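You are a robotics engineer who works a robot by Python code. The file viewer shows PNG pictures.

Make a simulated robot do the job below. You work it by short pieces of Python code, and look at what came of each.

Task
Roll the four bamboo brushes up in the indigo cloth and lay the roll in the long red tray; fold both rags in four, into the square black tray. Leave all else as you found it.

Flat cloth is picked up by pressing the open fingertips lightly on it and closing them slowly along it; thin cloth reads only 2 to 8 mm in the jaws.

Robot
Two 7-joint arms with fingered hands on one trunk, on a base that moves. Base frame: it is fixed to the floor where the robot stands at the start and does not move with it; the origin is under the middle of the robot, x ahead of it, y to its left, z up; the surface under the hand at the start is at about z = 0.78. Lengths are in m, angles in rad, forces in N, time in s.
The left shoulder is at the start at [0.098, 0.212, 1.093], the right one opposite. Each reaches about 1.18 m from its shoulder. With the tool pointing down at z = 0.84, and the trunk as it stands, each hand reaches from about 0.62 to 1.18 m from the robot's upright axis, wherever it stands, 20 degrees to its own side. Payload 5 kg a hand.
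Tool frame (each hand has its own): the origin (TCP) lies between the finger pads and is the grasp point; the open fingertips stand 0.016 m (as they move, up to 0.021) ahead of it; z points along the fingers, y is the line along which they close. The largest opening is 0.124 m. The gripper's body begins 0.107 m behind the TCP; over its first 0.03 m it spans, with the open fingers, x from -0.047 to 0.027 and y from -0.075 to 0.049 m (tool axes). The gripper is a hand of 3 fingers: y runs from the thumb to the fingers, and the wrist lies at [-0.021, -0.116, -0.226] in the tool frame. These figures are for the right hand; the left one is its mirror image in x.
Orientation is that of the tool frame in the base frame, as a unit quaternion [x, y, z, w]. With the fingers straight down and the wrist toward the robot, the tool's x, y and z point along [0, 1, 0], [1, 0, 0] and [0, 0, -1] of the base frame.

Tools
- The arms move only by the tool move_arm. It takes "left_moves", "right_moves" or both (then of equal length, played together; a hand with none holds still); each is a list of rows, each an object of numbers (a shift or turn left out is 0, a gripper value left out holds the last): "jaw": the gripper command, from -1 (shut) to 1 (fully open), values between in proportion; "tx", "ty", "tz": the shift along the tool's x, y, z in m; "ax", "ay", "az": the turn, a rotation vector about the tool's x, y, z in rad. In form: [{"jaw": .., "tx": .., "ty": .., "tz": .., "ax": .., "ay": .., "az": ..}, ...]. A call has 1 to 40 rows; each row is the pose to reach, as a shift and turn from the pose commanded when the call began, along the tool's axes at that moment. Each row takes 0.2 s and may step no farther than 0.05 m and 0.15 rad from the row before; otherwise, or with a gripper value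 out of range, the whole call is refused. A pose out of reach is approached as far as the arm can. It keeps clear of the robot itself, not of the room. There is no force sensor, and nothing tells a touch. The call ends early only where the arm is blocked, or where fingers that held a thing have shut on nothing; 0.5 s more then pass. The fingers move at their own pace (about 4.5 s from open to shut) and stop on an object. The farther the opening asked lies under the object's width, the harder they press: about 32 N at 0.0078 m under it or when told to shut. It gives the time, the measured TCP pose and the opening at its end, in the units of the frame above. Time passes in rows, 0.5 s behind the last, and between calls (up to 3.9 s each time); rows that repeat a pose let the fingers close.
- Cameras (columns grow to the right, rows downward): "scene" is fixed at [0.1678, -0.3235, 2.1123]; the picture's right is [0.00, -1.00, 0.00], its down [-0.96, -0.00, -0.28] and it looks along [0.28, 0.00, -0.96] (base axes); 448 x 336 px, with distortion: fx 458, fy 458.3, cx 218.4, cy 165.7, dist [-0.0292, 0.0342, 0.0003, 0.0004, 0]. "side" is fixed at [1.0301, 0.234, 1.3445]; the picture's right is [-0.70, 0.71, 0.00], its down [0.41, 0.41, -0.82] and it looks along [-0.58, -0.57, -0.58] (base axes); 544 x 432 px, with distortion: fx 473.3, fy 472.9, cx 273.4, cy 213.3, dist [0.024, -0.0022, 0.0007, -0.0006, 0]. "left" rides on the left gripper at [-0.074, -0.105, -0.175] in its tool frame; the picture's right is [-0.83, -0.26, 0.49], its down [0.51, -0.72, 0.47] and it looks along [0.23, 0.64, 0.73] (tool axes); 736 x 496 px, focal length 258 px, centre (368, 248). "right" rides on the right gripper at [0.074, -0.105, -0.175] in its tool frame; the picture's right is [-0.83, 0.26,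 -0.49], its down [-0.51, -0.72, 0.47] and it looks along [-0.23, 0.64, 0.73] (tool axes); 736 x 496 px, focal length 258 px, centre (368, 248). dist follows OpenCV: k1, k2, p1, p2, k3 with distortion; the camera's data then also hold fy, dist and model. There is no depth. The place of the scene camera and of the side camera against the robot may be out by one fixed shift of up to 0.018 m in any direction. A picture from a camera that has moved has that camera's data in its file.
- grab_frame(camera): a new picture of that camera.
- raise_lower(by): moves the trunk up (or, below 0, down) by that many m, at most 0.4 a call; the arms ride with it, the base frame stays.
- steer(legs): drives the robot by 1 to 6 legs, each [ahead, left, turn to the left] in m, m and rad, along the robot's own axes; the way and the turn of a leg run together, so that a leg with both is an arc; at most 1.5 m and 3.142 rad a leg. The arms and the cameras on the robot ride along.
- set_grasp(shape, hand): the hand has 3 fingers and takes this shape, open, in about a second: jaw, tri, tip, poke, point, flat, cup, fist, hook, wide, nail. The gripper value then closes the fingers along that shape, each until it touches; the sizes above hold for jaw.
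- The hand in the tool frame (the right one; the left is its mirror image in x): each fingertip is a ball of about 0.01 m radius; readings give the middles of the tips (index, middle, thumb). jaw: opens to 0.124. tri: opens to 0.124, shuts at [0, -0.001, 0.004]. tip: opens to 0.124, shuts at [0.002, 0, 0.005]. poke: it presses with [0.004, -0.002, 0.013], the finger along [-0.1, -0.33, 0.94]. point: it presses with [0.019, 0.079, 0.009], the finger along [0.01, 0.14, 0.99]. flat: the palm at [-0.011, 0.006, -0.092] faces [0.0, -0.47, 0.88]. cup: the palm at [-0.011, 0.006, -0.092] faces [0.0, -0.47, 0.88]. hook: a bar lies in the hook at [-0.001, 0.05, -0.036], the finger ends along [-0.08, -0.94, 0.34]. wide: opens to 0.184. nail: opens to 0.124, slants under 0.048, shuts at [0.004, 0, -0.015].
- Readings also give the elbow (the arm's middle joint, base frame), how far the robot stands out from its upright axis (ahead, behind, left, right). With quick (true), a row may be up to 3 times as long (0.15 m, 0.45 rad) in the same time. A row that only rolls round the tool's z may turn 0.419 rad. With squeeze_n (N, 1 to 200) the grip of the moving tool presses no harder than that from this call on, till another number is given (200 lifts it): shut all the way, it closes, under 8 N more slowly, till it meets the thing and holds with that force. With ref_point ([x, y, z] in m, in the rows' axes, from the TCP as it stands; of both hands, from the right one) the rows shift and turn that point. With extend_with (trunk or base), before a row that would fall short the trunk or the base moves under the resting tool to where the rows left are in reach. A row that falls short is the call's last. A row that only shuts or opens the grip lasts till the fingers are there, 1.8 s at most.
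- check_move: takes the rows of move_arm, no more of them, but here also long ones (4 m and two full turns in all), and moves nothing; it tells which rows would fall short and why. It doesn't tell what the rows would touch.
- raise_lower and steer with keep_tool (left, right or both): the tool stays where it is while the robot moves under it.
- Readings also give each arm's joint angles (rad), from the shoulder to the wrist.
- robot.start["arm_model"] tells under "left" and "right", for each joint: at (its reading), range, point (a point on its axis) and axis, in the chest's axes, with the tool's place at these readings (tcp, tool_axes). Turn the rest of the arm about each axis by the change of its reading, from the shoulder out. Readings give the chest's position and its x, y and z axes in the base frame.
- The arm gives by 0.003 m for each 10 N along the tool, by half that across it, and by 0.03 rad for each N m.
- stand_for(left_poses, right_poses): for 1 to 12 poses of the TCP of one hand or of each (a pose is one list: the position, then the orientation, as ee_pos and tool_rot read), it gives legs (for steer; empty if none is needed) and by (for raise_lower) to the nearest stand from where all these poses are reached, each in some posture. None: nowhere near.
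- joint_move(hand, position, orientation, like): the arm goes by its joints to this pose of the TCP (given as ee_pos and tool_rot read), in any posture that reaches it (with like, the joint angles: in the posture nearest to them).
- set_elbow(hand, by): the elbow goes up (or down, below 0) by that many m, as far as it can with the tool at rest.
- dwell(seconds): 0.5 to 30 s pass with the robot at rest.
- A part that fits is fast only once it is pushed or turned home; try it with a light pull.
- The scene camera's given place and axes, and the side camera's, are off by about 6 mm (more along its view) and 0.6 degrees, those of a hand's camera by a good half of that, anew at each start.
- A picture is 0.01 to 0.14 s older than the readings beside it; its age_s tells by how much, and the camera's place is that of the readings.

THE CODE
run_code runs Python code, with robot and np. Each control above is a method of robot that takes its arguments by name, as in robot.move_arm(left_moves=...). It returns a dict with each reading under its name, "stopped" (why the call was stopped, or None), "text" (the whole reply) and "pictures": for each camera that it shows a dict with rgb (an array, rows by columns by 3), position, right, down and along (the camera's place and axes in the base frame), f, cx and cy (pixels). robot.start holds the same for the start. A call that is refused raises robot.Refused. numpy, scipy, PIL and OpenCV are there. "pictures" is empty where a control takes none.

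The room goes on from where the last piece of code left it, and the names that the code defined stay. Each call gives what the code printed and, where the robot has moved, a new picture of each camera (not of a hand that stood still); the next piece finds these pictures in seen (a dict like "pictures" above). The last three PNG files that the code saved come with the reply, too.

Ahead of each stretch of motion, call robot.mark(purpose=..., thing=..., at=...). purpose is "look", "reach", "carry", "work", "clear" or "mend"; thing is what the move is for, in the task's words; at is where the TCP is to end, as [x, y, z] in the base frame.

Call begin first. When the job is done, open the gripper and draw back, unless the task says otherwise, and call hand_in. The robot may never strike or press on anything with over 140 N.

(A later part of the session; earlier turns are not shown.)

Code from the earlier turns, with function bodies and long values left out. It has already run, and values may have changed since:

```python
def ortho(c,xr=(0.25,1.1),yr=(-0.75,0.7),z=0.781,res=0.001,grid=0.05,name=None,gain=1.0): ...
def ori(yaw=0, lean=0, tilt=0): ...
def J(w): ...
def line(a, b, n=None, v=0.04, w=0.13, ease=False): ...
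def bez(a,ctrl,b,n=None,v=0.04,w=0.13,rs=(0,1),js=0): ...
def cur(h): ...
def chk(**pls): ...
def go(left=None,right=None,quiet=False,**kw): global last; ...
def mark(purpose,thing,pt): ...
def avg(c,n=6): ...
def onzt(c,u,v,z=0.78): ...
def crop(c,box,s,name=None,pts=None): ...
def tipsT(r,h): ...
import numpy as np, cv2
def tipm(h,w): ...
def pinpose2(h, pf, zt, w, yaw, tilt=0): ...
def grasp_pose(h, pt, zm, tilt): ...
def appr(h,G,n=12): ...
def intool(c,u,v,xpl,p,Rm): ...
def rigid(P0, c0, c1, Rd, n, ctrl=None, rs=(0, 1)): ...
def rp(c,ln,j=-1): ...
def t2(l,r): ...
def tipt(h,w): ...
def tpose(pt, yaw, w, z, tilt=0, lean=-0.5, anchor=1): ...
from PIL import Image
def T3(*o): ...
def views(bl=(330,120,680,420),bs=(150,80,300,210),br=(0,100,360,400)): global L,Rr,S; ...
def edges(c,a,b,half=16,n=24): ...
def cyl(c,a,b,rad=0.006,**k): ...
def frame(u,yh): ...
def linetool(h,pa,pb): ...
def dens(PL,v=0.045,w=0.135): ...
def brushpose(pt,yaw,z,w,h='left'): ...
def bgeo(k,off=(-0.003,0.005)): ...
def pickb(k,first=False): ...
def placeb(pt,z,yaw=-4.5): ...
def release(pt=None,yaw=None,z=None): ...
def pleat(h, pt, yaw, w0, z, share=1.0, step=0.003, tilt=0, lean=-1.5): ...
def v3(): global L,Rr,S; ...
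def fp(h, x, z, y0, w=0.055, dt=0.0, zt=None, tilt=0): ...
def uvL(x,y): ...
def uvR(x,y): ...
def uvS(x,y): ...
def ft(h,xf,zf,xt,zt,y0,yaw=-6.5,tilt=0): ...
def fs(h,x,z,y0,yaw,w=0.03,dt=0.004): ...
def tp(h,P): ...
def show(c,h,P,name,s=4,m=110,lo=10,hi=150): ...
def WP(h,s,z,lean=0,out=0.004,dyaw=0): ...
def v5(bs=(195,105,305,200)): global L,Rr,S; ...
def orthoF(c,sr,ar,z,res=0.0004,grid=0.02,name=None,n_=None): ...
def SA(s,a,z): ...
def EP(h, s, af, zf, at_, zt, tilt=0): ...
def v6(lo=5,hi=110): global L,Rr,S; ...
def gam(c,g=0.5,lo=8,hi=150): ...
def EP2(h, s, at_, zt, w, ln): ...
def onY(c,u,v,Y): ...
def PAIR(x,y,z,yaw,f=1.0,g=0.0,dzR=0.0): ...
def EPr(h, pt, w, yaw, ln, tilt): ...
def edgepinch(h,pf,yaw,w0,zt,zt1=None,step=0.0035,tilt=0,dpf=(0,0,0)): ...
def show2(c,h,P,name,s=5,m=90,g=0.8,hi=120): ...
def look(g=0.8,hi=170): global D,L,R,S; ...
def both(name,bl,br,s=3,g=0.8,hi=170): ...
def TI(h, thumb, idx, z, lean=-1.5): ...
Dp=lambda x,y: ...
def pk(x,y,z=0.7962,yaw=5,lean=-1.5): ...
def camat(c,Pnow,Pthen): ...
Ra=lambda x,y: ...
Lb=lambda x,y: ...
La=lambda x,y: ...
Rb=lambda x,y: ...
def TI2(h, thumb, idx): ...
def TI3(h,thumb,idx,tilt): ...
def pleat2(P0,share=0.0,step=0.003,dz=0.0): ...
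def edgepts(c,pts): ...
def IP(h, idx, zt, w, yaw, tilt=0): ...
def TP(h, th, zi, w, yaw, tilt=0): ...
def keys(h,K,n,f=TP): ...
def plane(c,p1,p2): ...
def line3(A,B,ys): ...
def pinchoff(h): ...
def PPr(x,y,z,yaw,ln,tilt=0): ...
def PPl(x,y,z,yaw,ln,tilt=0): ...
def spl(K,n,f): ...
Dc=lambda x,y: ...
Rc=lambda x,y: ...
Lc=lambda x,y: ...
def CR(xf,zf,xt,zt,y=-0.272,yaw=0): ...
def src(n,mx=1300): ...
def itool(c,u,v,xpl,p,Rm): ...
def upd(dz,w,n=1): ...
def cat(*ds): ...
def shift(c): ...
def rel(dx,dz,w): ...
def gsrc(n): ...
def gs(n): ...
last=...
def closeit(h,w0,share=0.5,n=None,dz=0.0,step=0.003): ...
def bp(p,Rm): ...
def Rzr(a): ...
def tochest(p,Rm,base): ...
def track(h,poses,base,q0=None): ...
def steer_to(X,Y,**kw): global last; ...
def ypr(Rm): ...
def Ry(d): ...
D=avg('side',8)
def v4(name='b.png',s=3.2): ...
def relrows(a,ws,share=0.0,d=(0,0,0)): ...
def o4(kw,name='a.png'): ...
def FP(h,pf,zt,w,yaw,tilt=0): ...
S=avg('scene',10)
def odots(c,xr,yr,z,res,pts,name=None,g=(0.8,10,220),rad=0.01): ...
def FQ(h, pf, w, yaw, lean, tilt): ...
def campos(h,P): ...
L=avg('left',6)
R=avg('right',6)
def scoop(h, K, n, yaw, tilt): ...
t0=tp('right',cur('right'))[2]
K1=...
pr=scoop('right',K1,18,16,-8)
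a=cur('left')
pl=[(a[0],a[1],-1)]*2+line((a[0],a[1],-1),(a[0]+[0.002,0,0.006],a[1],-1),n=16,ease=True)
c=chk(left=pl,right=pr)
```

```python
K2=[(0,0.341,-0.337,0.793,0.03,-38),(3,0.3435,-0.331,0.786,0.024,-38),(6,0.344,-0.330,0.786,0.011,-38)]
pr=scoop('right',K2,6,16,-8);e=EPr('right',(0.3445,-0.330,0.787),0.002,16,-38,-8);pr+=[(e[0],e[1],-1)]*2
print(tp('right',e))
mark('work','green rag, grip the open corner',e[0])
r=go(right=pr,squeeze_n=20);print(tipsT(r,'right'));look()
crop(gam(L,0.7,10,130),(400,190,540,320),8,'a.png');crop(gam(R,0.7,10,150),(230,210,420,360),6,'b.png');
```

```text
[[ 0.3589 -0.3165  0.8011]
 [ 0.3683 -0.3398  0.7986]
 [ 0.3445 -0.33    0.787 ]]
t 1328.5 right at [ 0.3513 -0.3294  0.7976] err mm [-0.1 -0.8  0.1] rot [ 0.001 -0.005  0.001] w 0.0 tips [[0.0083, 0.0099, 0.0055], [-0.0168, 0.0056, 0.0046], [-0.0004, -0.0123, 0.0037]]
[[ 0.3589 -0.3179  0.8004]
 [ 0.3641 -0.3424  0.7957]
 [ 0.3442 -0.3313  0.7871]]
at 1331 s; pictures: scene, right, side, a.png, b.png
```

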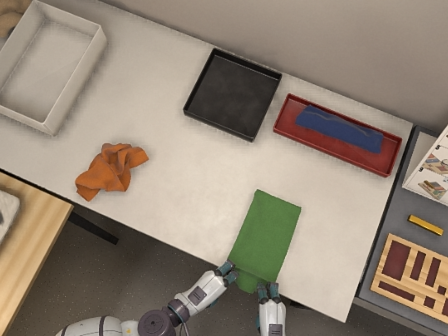

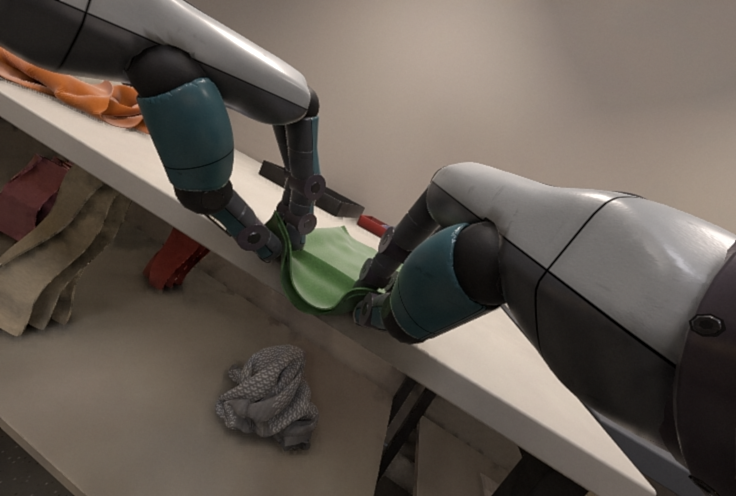

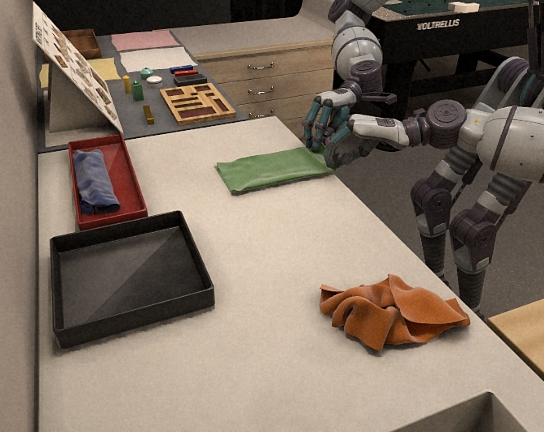

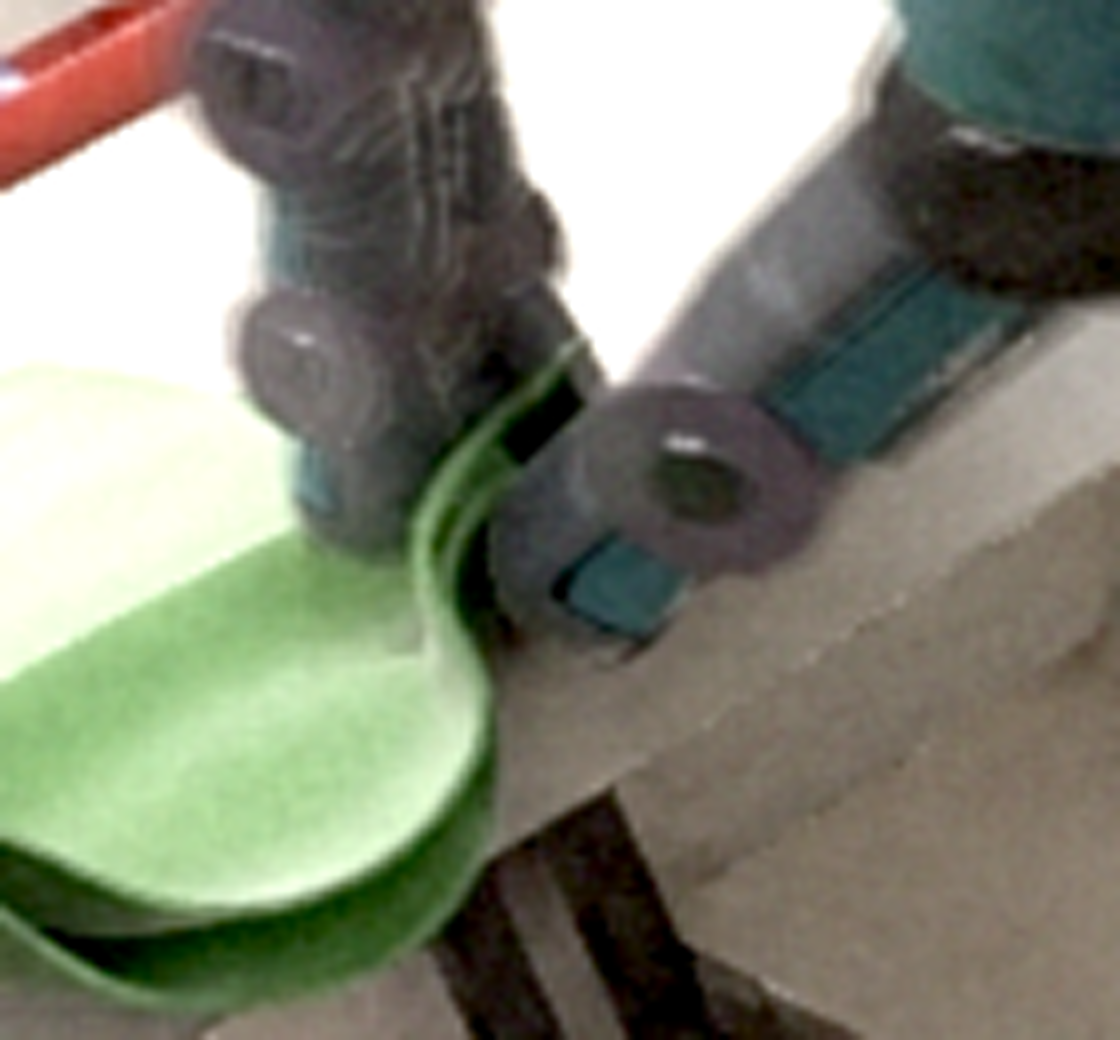

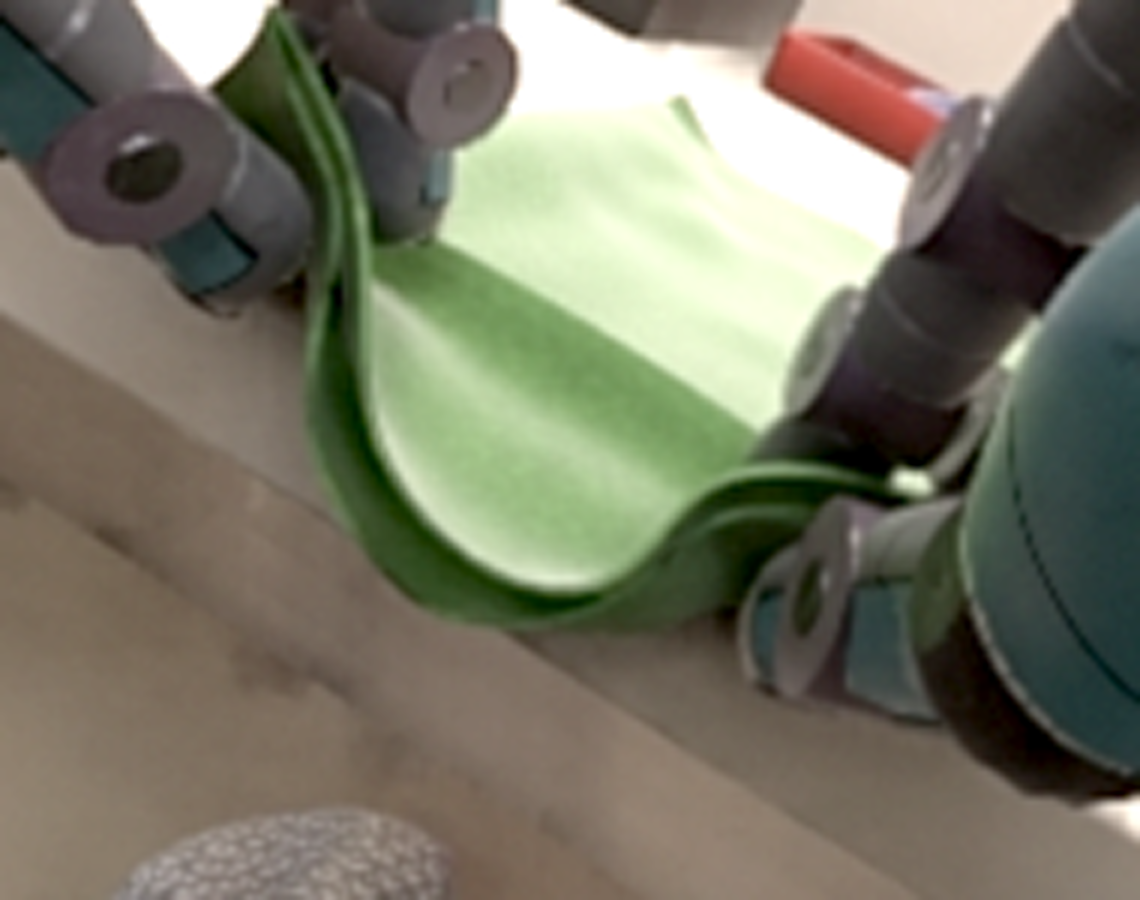

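```python
aL,aR=cur('left'),cur('right');print(aL[0],aR[0])
bL=(np.array([0.53,-0.226,1.113]),ori(-12,-20,8),-1);bR=(np.array([0.53,-0.340,1.11]),ori(12,-20,-8),-1)
pl=bez(aL,[aL[0]+[0.005,0.004,0.07],(0.42,-0.225,1.0)],bL,n=16,rs=(0.25,1));pr=bez(aR,[aR[0]+[0.005,-0.012,0.075],(0.42,-0.341,1.0)],bR,n=16,rs=(0.25,1))
c=chk(left=pl,right=pr)
if 'every row' in c['text']:
    mark('carry','green rag',bR[0])
    r=go(left=pl,right=pr);look()
    crop(gam(D,0.7,10,200),(190,0,370,200),5.5,'a.png')
```

```text
[ 0.3539 -0.2293  0.805 ] [ 0.3514 -0.3286  0.7975]
CHECK every row is in reach
left fingertips at the last pose, as now bent (base frame): [[0.396, -0.431, 1.113], [0.411, -0.414, 1.11], [0.386, -0.414, 1.106]]
right fingertips at the last pose, as now bent (base frame): [[0.357, -0.516, 1.108], [0.35, -0.539, 1.104], [0.34, -0.521, 1.103]]
t 1339.7 left at [ 0.5299 -0.2257  1.113 ] err mm [-0.1  0.3  0. ] rot [-0.003  0.001 -0.004] w 0.001 tips [[-0.0077, 0.0083, 0.0049], [0.0152, 0.0052, 0.0028], [0.0006, -0.0104, 0.0029]]
t 1339.7 right at [ 0.53   -0.3396  1.1103] err mm [-0.   0.4  0.3] rot [ 0.003 -0.003  0.006] w 0.0 tips [[0.009, 0.007, 0.0055], [-0.0165, 0.0009, 0.0043], [-0.0001, -0.0098, 0.0039]]
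at 1341 s; pictures: scene, right, left, side, a.png
```

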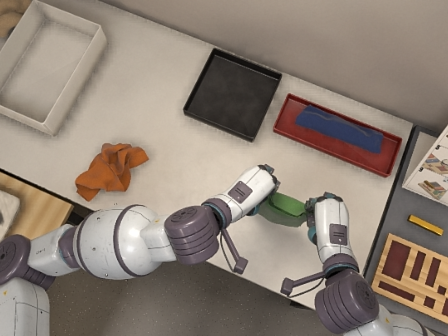

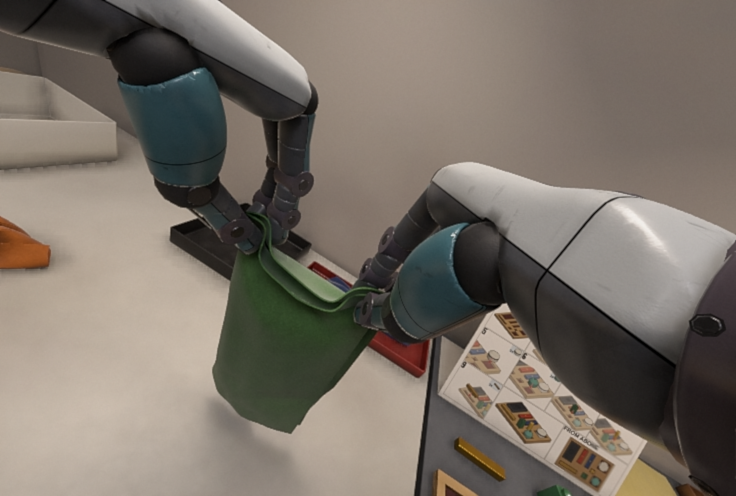

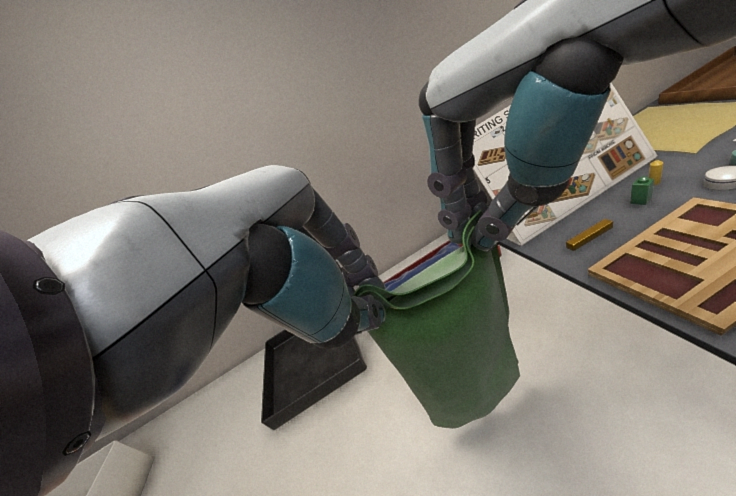

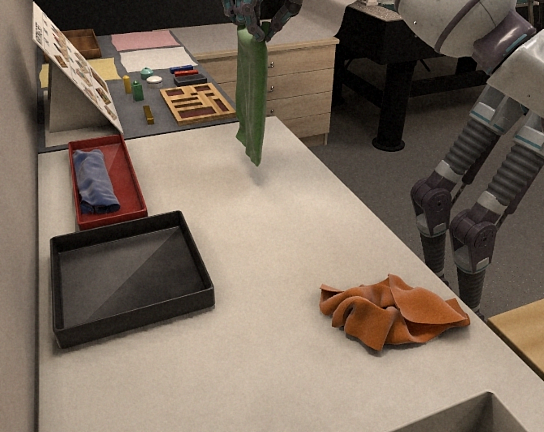

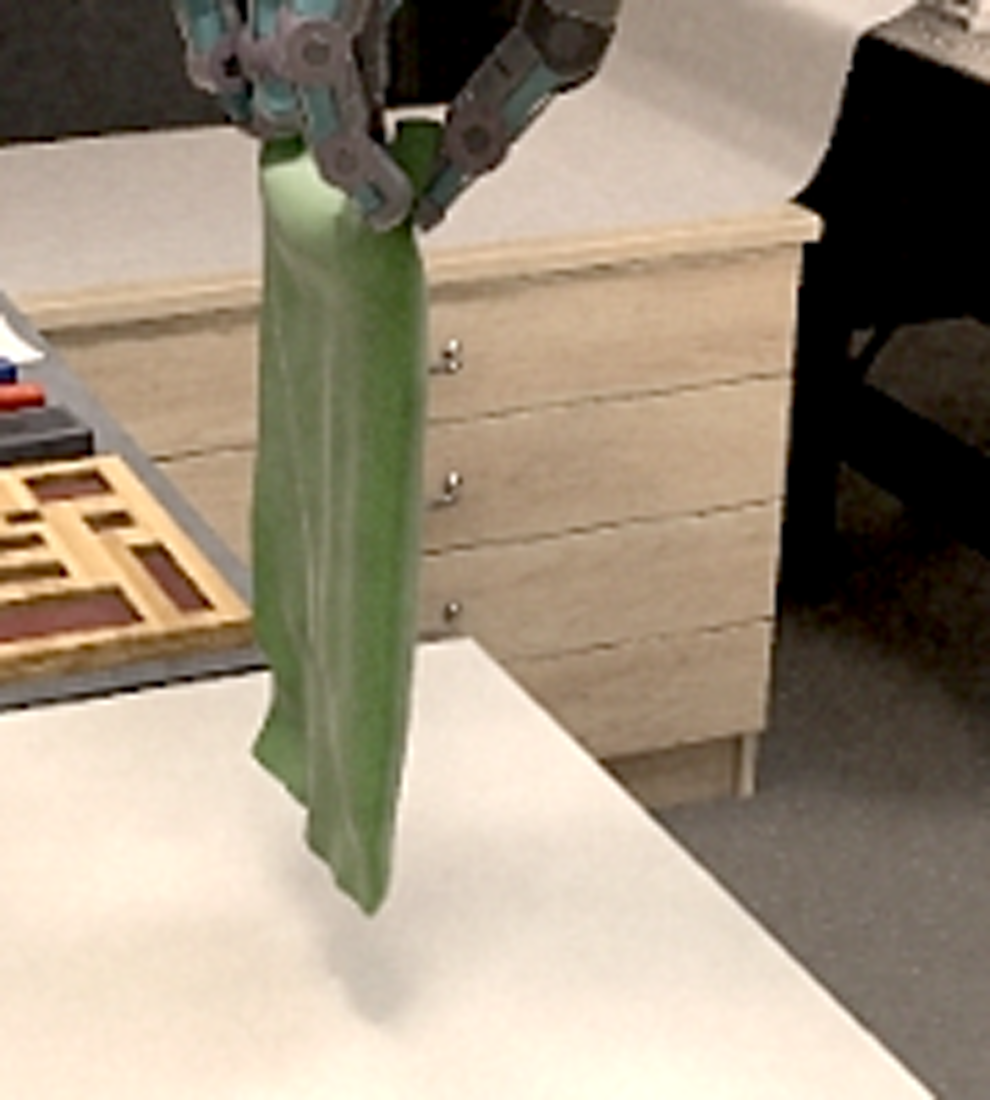

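```python
print('bottom fold corner',T3((L,434,426),(R,214,372),(D,190+372/5.5+2,915/5.5)))
print('bottom open corner',T3((L,519,376),(R,291,433)))
S=avg('scene',8);D=avg('side',6)
a=ortho(gam(S,0.6,5,220),xr=(0.70,1.02),yr=(-0.18,0.14),z=0.815,res=0.0005,grid=0.02);b=ortho(gam(D,0.6,5,220),xr=(0.70,1.02),yr=(-0.18,0.14),z=0.815,res=0.0005,grid=0.02)
Image.fromarray(np.hstack([a,b])).save('a.png')
crop(gam(D,0.6,5,200),(40,200,225,355),6,'b.png');
for base in[(-0.10,-0.03),(-0.06,-0.03),(-0.02,-0.03)]:
    print(base,track('left',[((0.65,0.04,1.11),ori(-12,-20,8)),((0.90,0.04,1.01),ori(-12,-20,8)),((0.935,0.04,0.93),ori(-12,-20,8)),((0.82,0.04,0.815),ori(-12,-28,8))],base),track('right',[((0.65,-0.075,1.11),ori(12,-20,-8)),((0.90,-0.075,1.01),ori(12,-20,-8)),((0.935,-0.075,0.93),ori(12,-20,-8)),((0.82,-0.075,0.815),ori(12,-28,-8))],base))
```

```text
bottom fold corner (array([ 0.548 , -0.2092,  0.8391]), [0.0046, 0.0043, 0.001])
bottom open corner (array([ 0.5512, -0.3516,  0.8131]), [0.0027, 0.0027])
(-0.1, -0.03) ['0.43/j4', '0.81/j2', '0.73/j2', '0.83/j2'] ['0.45/j4', '0.85/j2', '0.76/j2', '0.88/j2']
(-0.06, -0.03) ['0.33/j4', '0.86/j2', '0.80/j2', '0.88/j2'] ['0.34/j4', '0.91/j2', '0.83/j2', '0.93/j2']
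(-0.02, -0.03) ['0.23/j4', '0.91/j2', '0.86/j2', '0.89/j4'] ['0.24/j4', '0.97/j2', '0.90/j2', '0.90/j4']
at 1341 s; pictures: a.png, b.png
```

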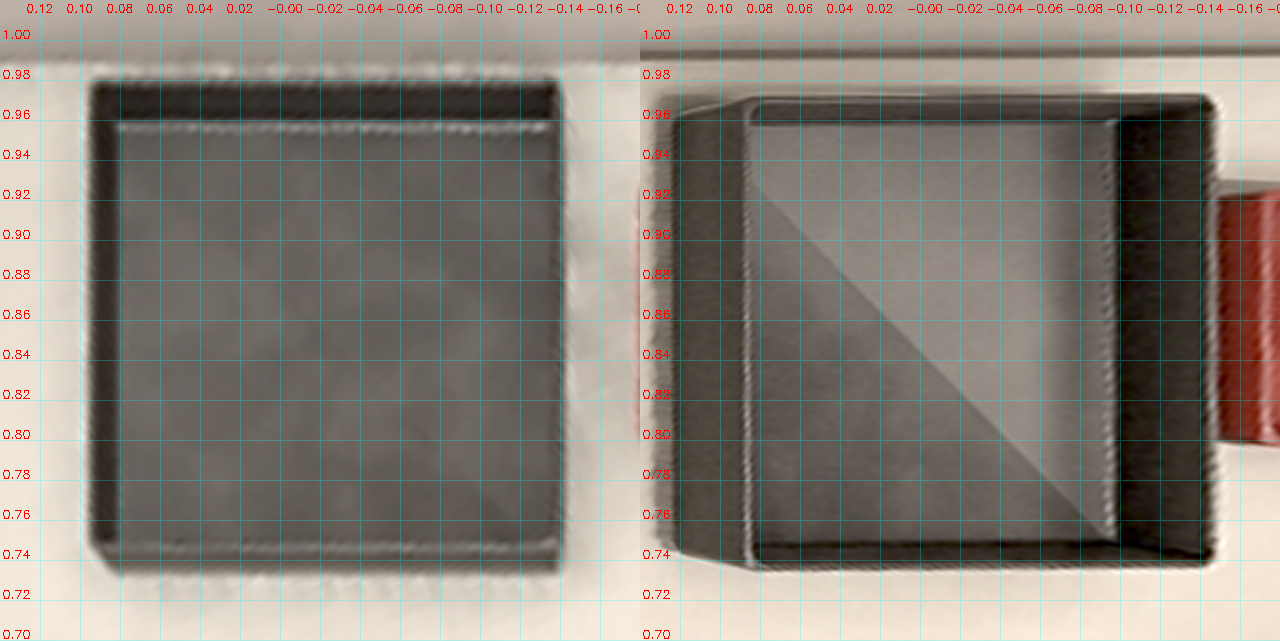

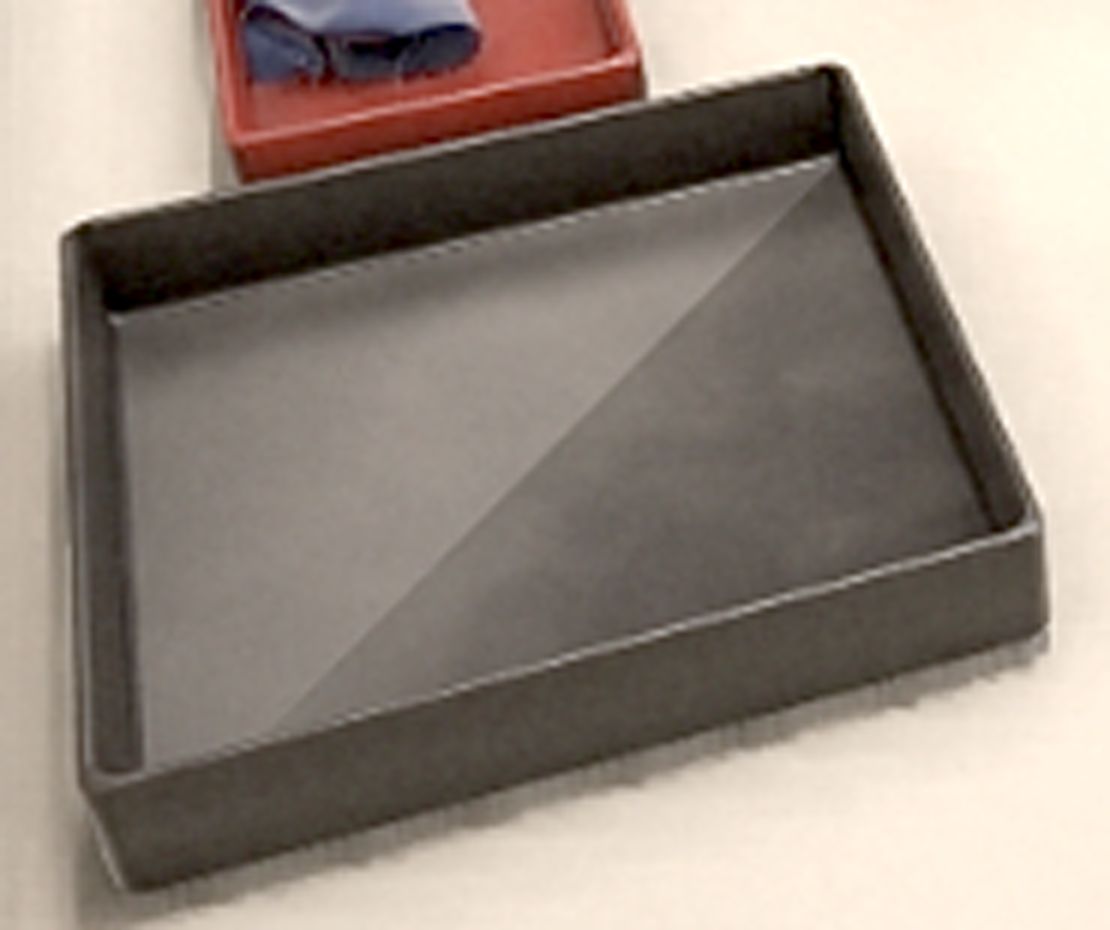

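```python
mark('carry','green rag',(0.63,-0.063,1.11))
r=steer_to(-0.10,-0.022)
YL,YR=0.048,-0.067
def pairpose(x,z,lean,yl=None,yr=None,dxr=0.0,dzr=0.0,yaw=12,tilt=8):
    return (np.array([x,YL if yl is None else yl,z+0.003]),ori(-yaw,lean,tilt),-1),(np.array([x+dxr,YR if yr is None else yr,z+dzr]),ori(yaw,lean,-tilt),-1)
K=[(0.645,1.107),(0.672,1.099),(0.705,1.086),(0.74,1.069),(0.775,1.051),(0.808,1.034),(0.84,1.018),(0.868,1.005),(0.892,0.995),(0.912,0.988),(0.926,0.983),(0.933,0.981)]
PP=[pairpose(x,z,-20) for x,z in K];pl=[p[0] for p in PP];pr=[p[1] for p in PP]
c=chk(left=pl,right=pr)
def trayviews():
    look()
    crop(gam(D,0.7,5,200),(40,110,240,355),4.5,'a.png')
    a=crop(gam(L,0.7,10,150),(300,170,600,496),2.6);b=crop(gam(R,0.7,10,180),(130,170,430,496),2.6);Image.fromarray(np.hstack([a,b])).save('b.png')
if 'every row' in c['text']:
    mark('work','green rag, second fold in the black tray',pr[-1][0])
    r=go(left=pl,right=pr);trayviews()
```

```text
base None [-0.0973 -0.0234  0.    ] -0.421
left [0.6337 0.049  1.1127]
right [ 0.634  -0.065   1.1091]
CHECK every row is in reach
left fingertips at the last pose, as now bent (base frame): [[0.875, -0.343, 0.983], [0.886, -0.323, 0.981], [0.865, -0.326, 0.977]]
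right fingertips at the last pose, as now bent (base frame): [[0.837, -0.428, 0.98], [0.827, -0.451, 0.976], [0.819, -0.432, 0.975]]
t 1347.9 left at [0.9327 0.0469 0.9845] err mm [-0.3 -1.1  0.5] rot [-0.002  0.    -0.002] w 0.001 tips [[-0.0077, 0.0083, 0.0049], [0.0152, 0.0052, 0.0028], [0.0006, -0.0104, 0.0029]]
t 1347.9 right at [ 0.9323 -0.067   0.981 ] err mm [-0.7  0.   0. ] rot [0.002 0.003 0.004] w 0.0 tips [[0.009, 0.007, 0.0055], [-0.0165, 0.0009, 0.0043], [0.0006, -0.0102, 0.0031]]
at 1350 s; pictures: scene, right, left, side, a.png, b.png
```

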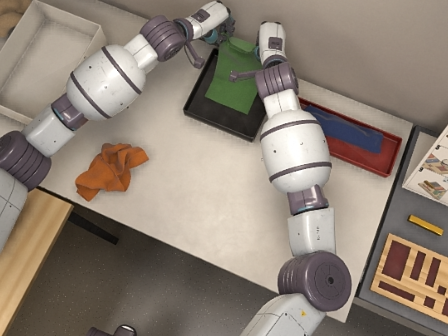

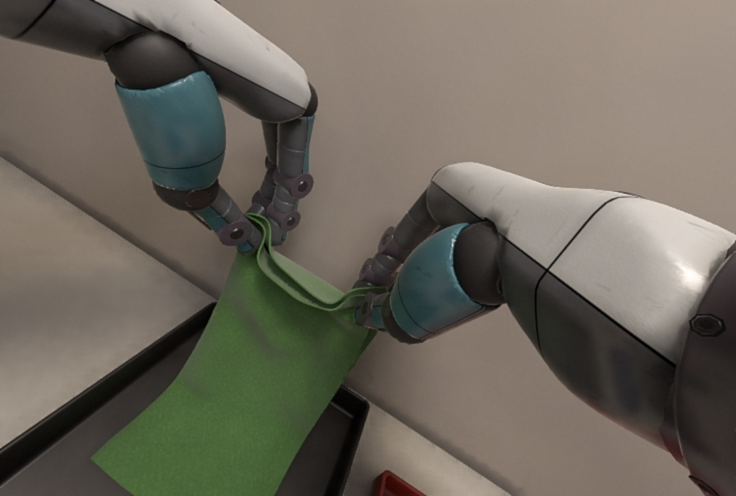

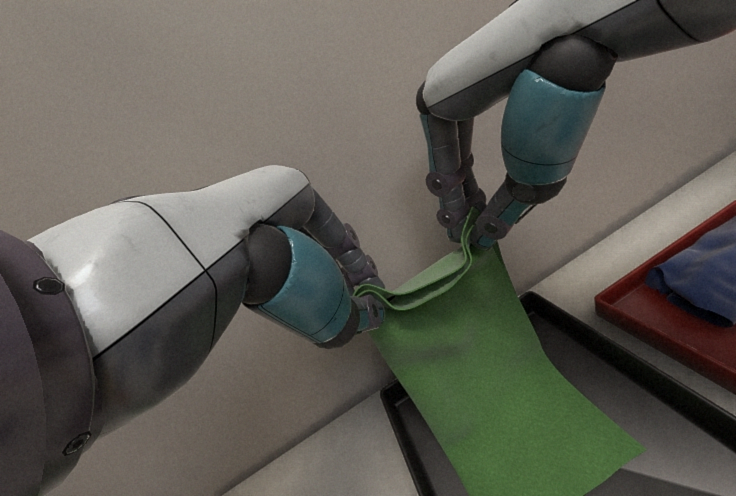

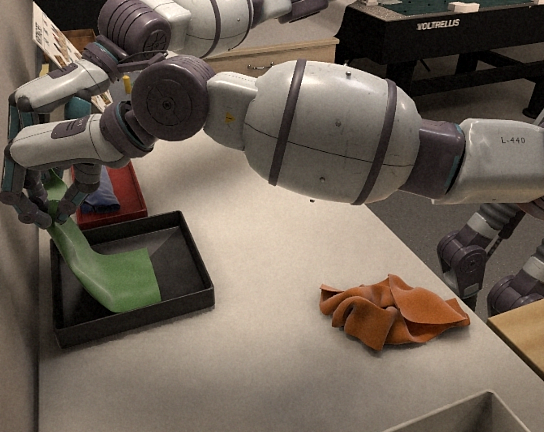

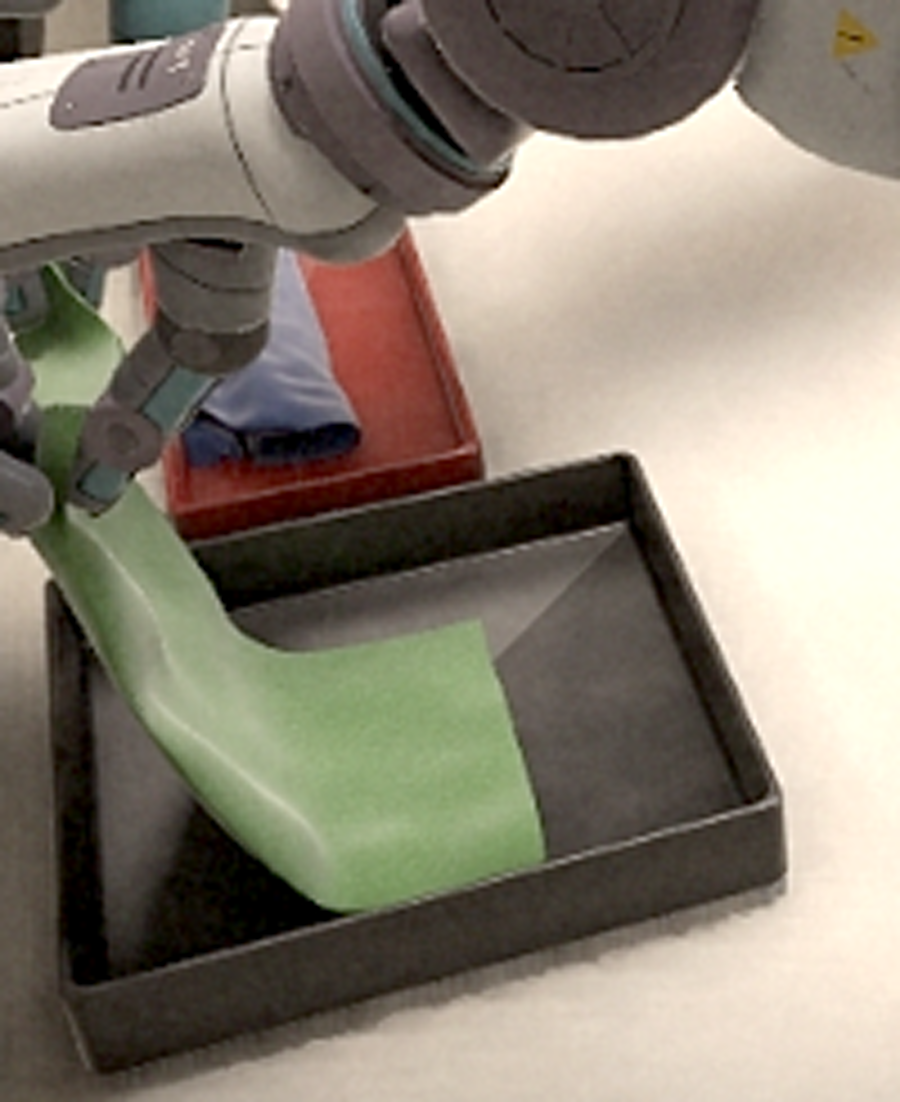

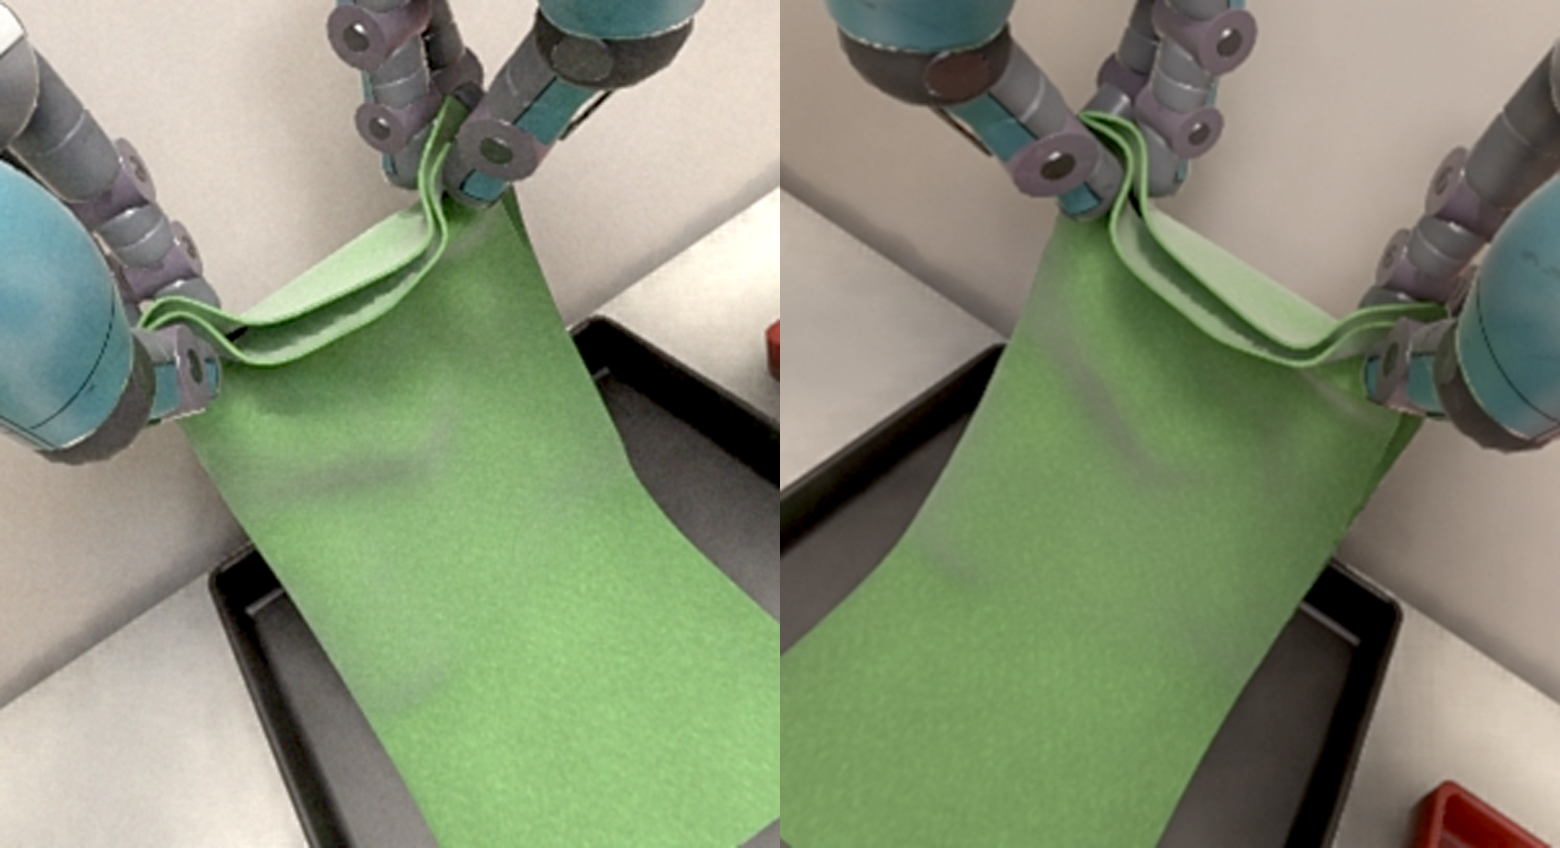

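```python
print('open corner',T3((L,646,450),(D,40+480/4.5+2,110+620/4.5)),onzt(L,646,450,0.791))
print('fold corner',T3((R,91,459),(D,40+545/4.5+2,110+858/4.5)),onzt(R,91,459,0.79))
kw=dict(xr=(0.72,1.0),yr=(-0.16,0.12),z=0.789,res=0.0005,grid=0.02);o4(kw)
```

```text
open corner (array([ 0.8131, -0.0829,  0.7909]), [0.0012, 0.0012]) [ 0.8143 -0.0832  0.791 ]
fold corner (array([0.812 , 0.0581, 0.7882]), [0.0011, 0.0011]) [0.8107 0.0577 0.79  ]
at 1350 s; pictures: a.png
```

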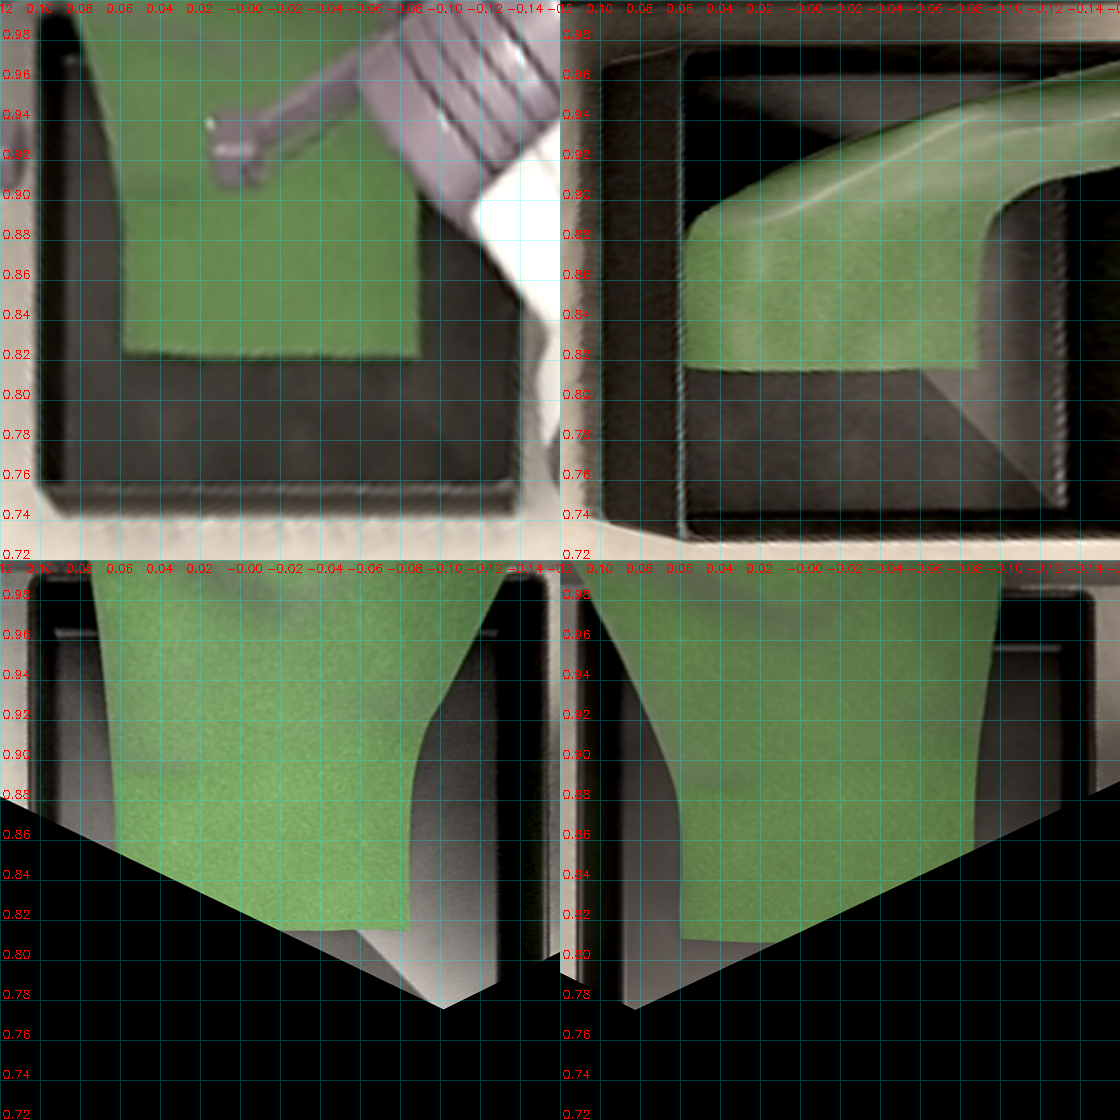

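```python
K=[(0.935,0.968),(0.936,0.948),(0.933,0.929),(0.922,0.914),(0.903,0.901),(0.882,0.886),(0.864,0.868),(0.851,0.849),(0.843,0.832),(0.840,0.821),(0.839,0.817)]
PP=[pairpose(x,z,-20-12*np.clip((i-2)/7,0,1),yl=0.048-0.002*i/10,dxr=-0.004*i/10) for i,(x,z) in enumerate(K)];pl=[p[0] for p in PP];pr=[p[1] for p in PP]
c=chk(left=pl,right=pr)
if 'every row' in c['text']:
    mark('work','green rag, second fold in the black tray',pr[-1][0])
    r=go(left=pl,right=pr);trayviews()
    a=crop(gam(L,0.7,10,150),(330,180,530,380),3.9);b=crop(gam(R,0.7,10,180),(205,180,405,380),3.9);Image.fromarray(np.hstack([a,b])).save('b.png')
```

```text
CHECK every row is in reach
left fingertips at the last pose, as now bent (base frame): [[0.788, -0.307, 0.821], [0.8, -0.288, 0.818], [0.779, -0.291, 0.812]]
right fingertips at the last pose, as now bent (base frame): [[0.747, -0.389, 0.818], [0.738, -0.412, 0.813], [0.73, -0.393, 0.809]]
t 1357.5 left at [0.8387 0.0454 0.8203] err mm [-0.3 -0.6  0.3] rot [ 0.003  0.    -0.001] w 0.001 tips [[-0.0077, 0.0083, 0.0049], [0.0152, 0.0052, 0.0028], [0.0006, -0.0104, 0.0029]]
t 1357.5 right at [ 0.8346 -0.0675  0.8175] err mm [-0.4 -0.5  0.5] rot [-0.003 -0.002  0.003] w 0.0 tips [[0.0087, 0.0064, 0.0064], [-0.0165, 0.0009, 0.0043], [0.0013, -0.0111, 0.0044]]
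at 1360 s; pictures: scene, right, left, side, a.png, b.png
```

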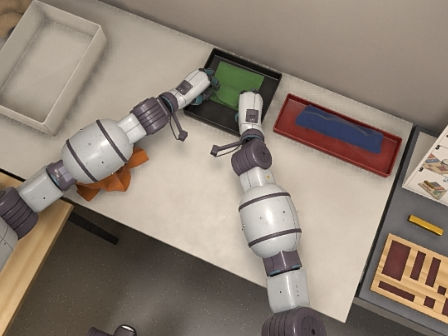

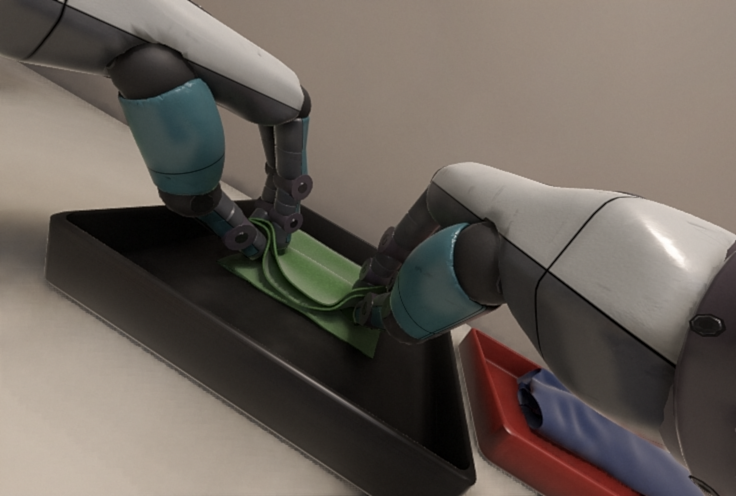

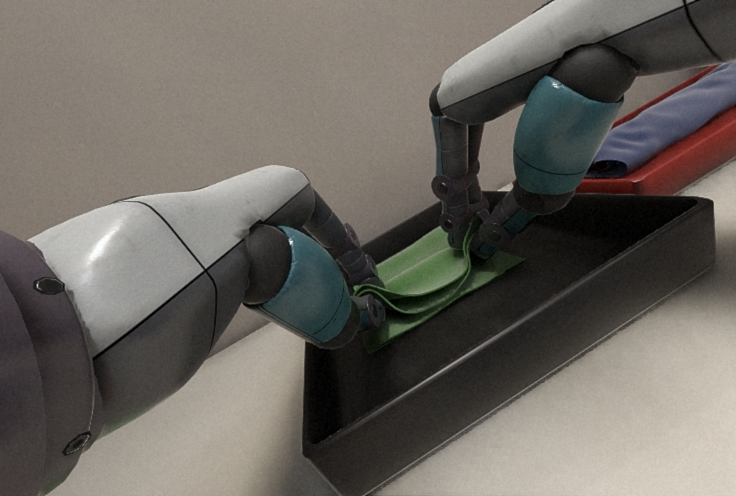

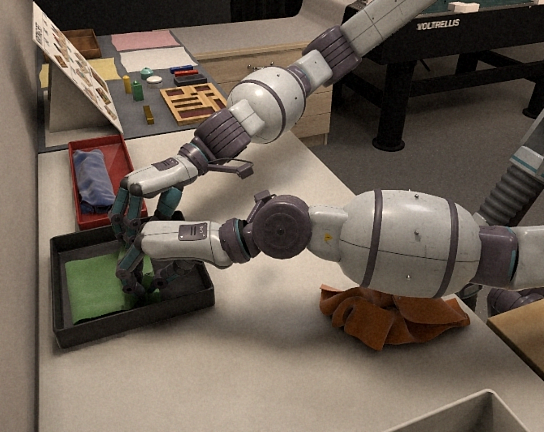

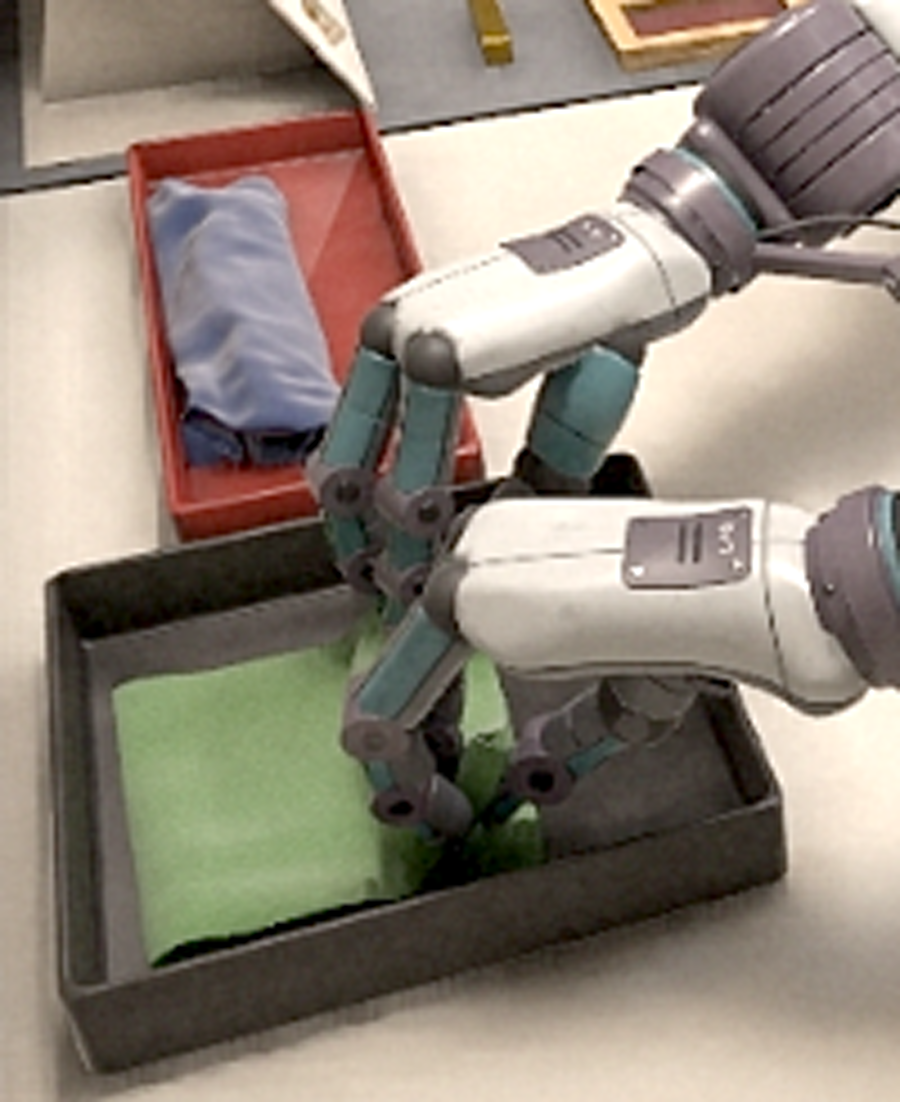

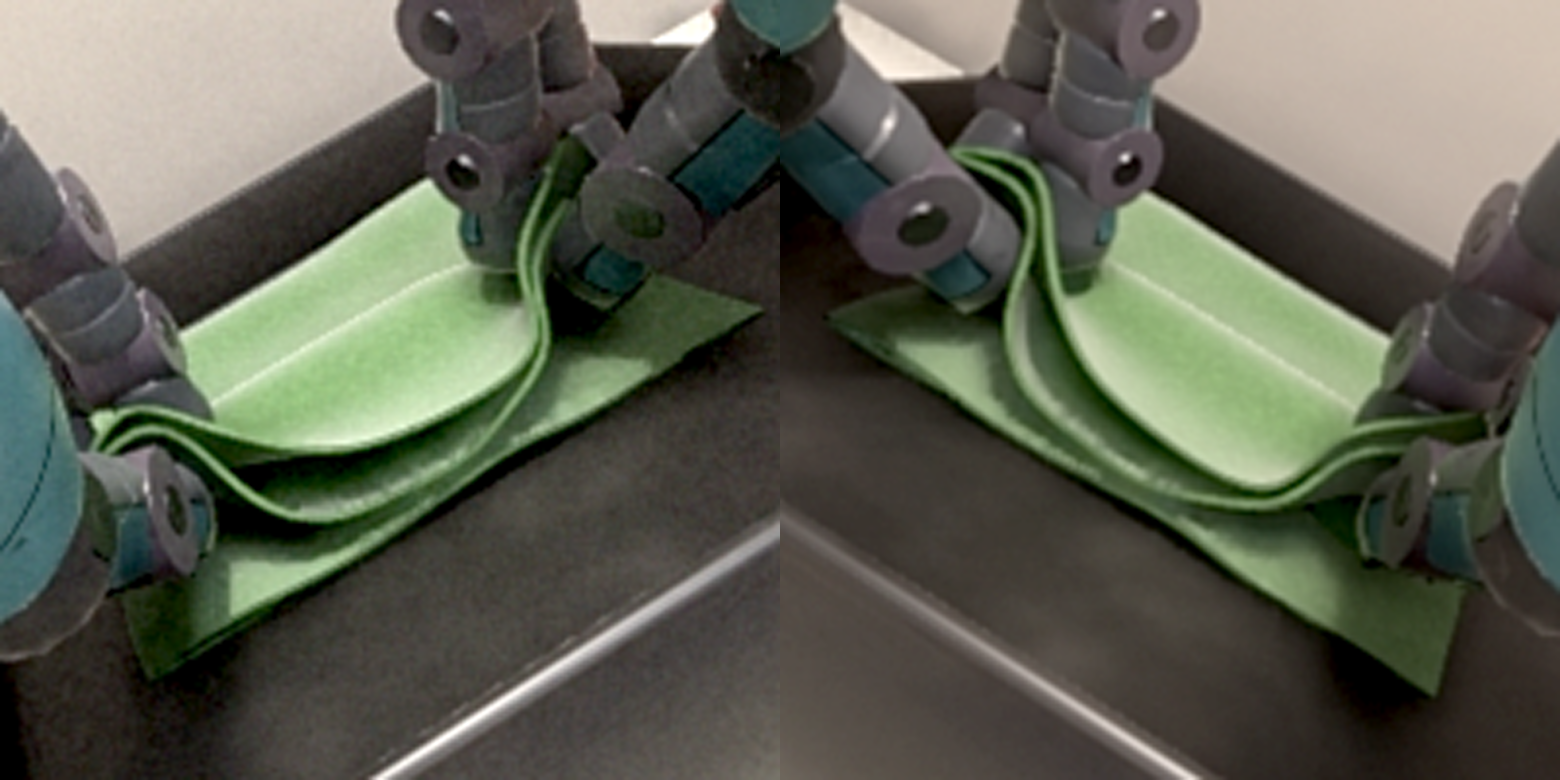

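```python
def unclamp(h,yaw,tilt,ln0,w1=0.036,dfx=-0.008,n=7):
    t=tp(h,(cur(h)[0],cur(h)[1],J(0.0)));f0=(t[0]+t[1])/2;out=[]
    for i in range(1,n+1):
        u=i/n;w=0.010+(w1-0.010)*u
        P,ln=pinpose2(h,f0+[dfx*u,0,0.004*u],t[2][2]+0.002*u,w,yaw,tilt);out.append(P)
    return out
pl=unclamp('left',-12,8,-32);pr=unclamp('right',12,-8,-32)
print([ypr(a[1])[1] for a in pl],tp('left',pl[-1]),tp('right',pr[-1]))
for q,sg in((pl,1),(pr,-1)):
    e=q[-1];q+=[(e[0]+[-0.003,0,0.010],e[1],e[2]),(e[0]+[-0.008,0.002*sg,0.028],e[1],e[2]),(e[0]+[-0.018,0.008*sg,0.052],e[1],e[2]),(e[0]+[-0.034,0.018*sg,0.075],e[1],e[2])]
mark('clear','green rag',pr[-1][0])
r=go(**dens(dict(left=pl,right=pr)));trayviews()
```

```text
[np.float64(-19.4), np.float64(-17.9), np.float64(-16.7), np.float64(-15.8), np.float64(-14.9), np.float64(-14.2), np.float64(-13.6)] [[0.8393 0.0344 0.8262]
 [0.8458 0.0587 0.8229]
 [0.7875 0.0547 0.8128]] [[ 0.8353 -0.0554  0.8232]
 [ 0.8418 -0.0797  0.8199]
 [ 0.7835 -0.0757  0.8098]]
t 1363.9 left at [0.779  0.0663 0.8982] err mm [-1.3 -1.2 -0.1] rot [-0.001 -0.005  0.003] w 0.0357 tips [[-0.0082, 0.0279, 0.0044], [0.0148, 0.0283, 0.0049], [-0.0002, -0.029, 0.0029]]
t 1363.9 right at [ 0.7748 -0.0891  0.8967] err mm [-1.5 -0.6  1.4] rot [-0.002  0.003 -0.   ] w 0.0352 tips [[0.0078, 0.027, 0.0054], [-0.0153, 0.0284, 0.0049], [-0.0014, -0.0289, 0.0034]]
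at 1364 s; pictures: scene, right, left, side, a.png, b.png
```

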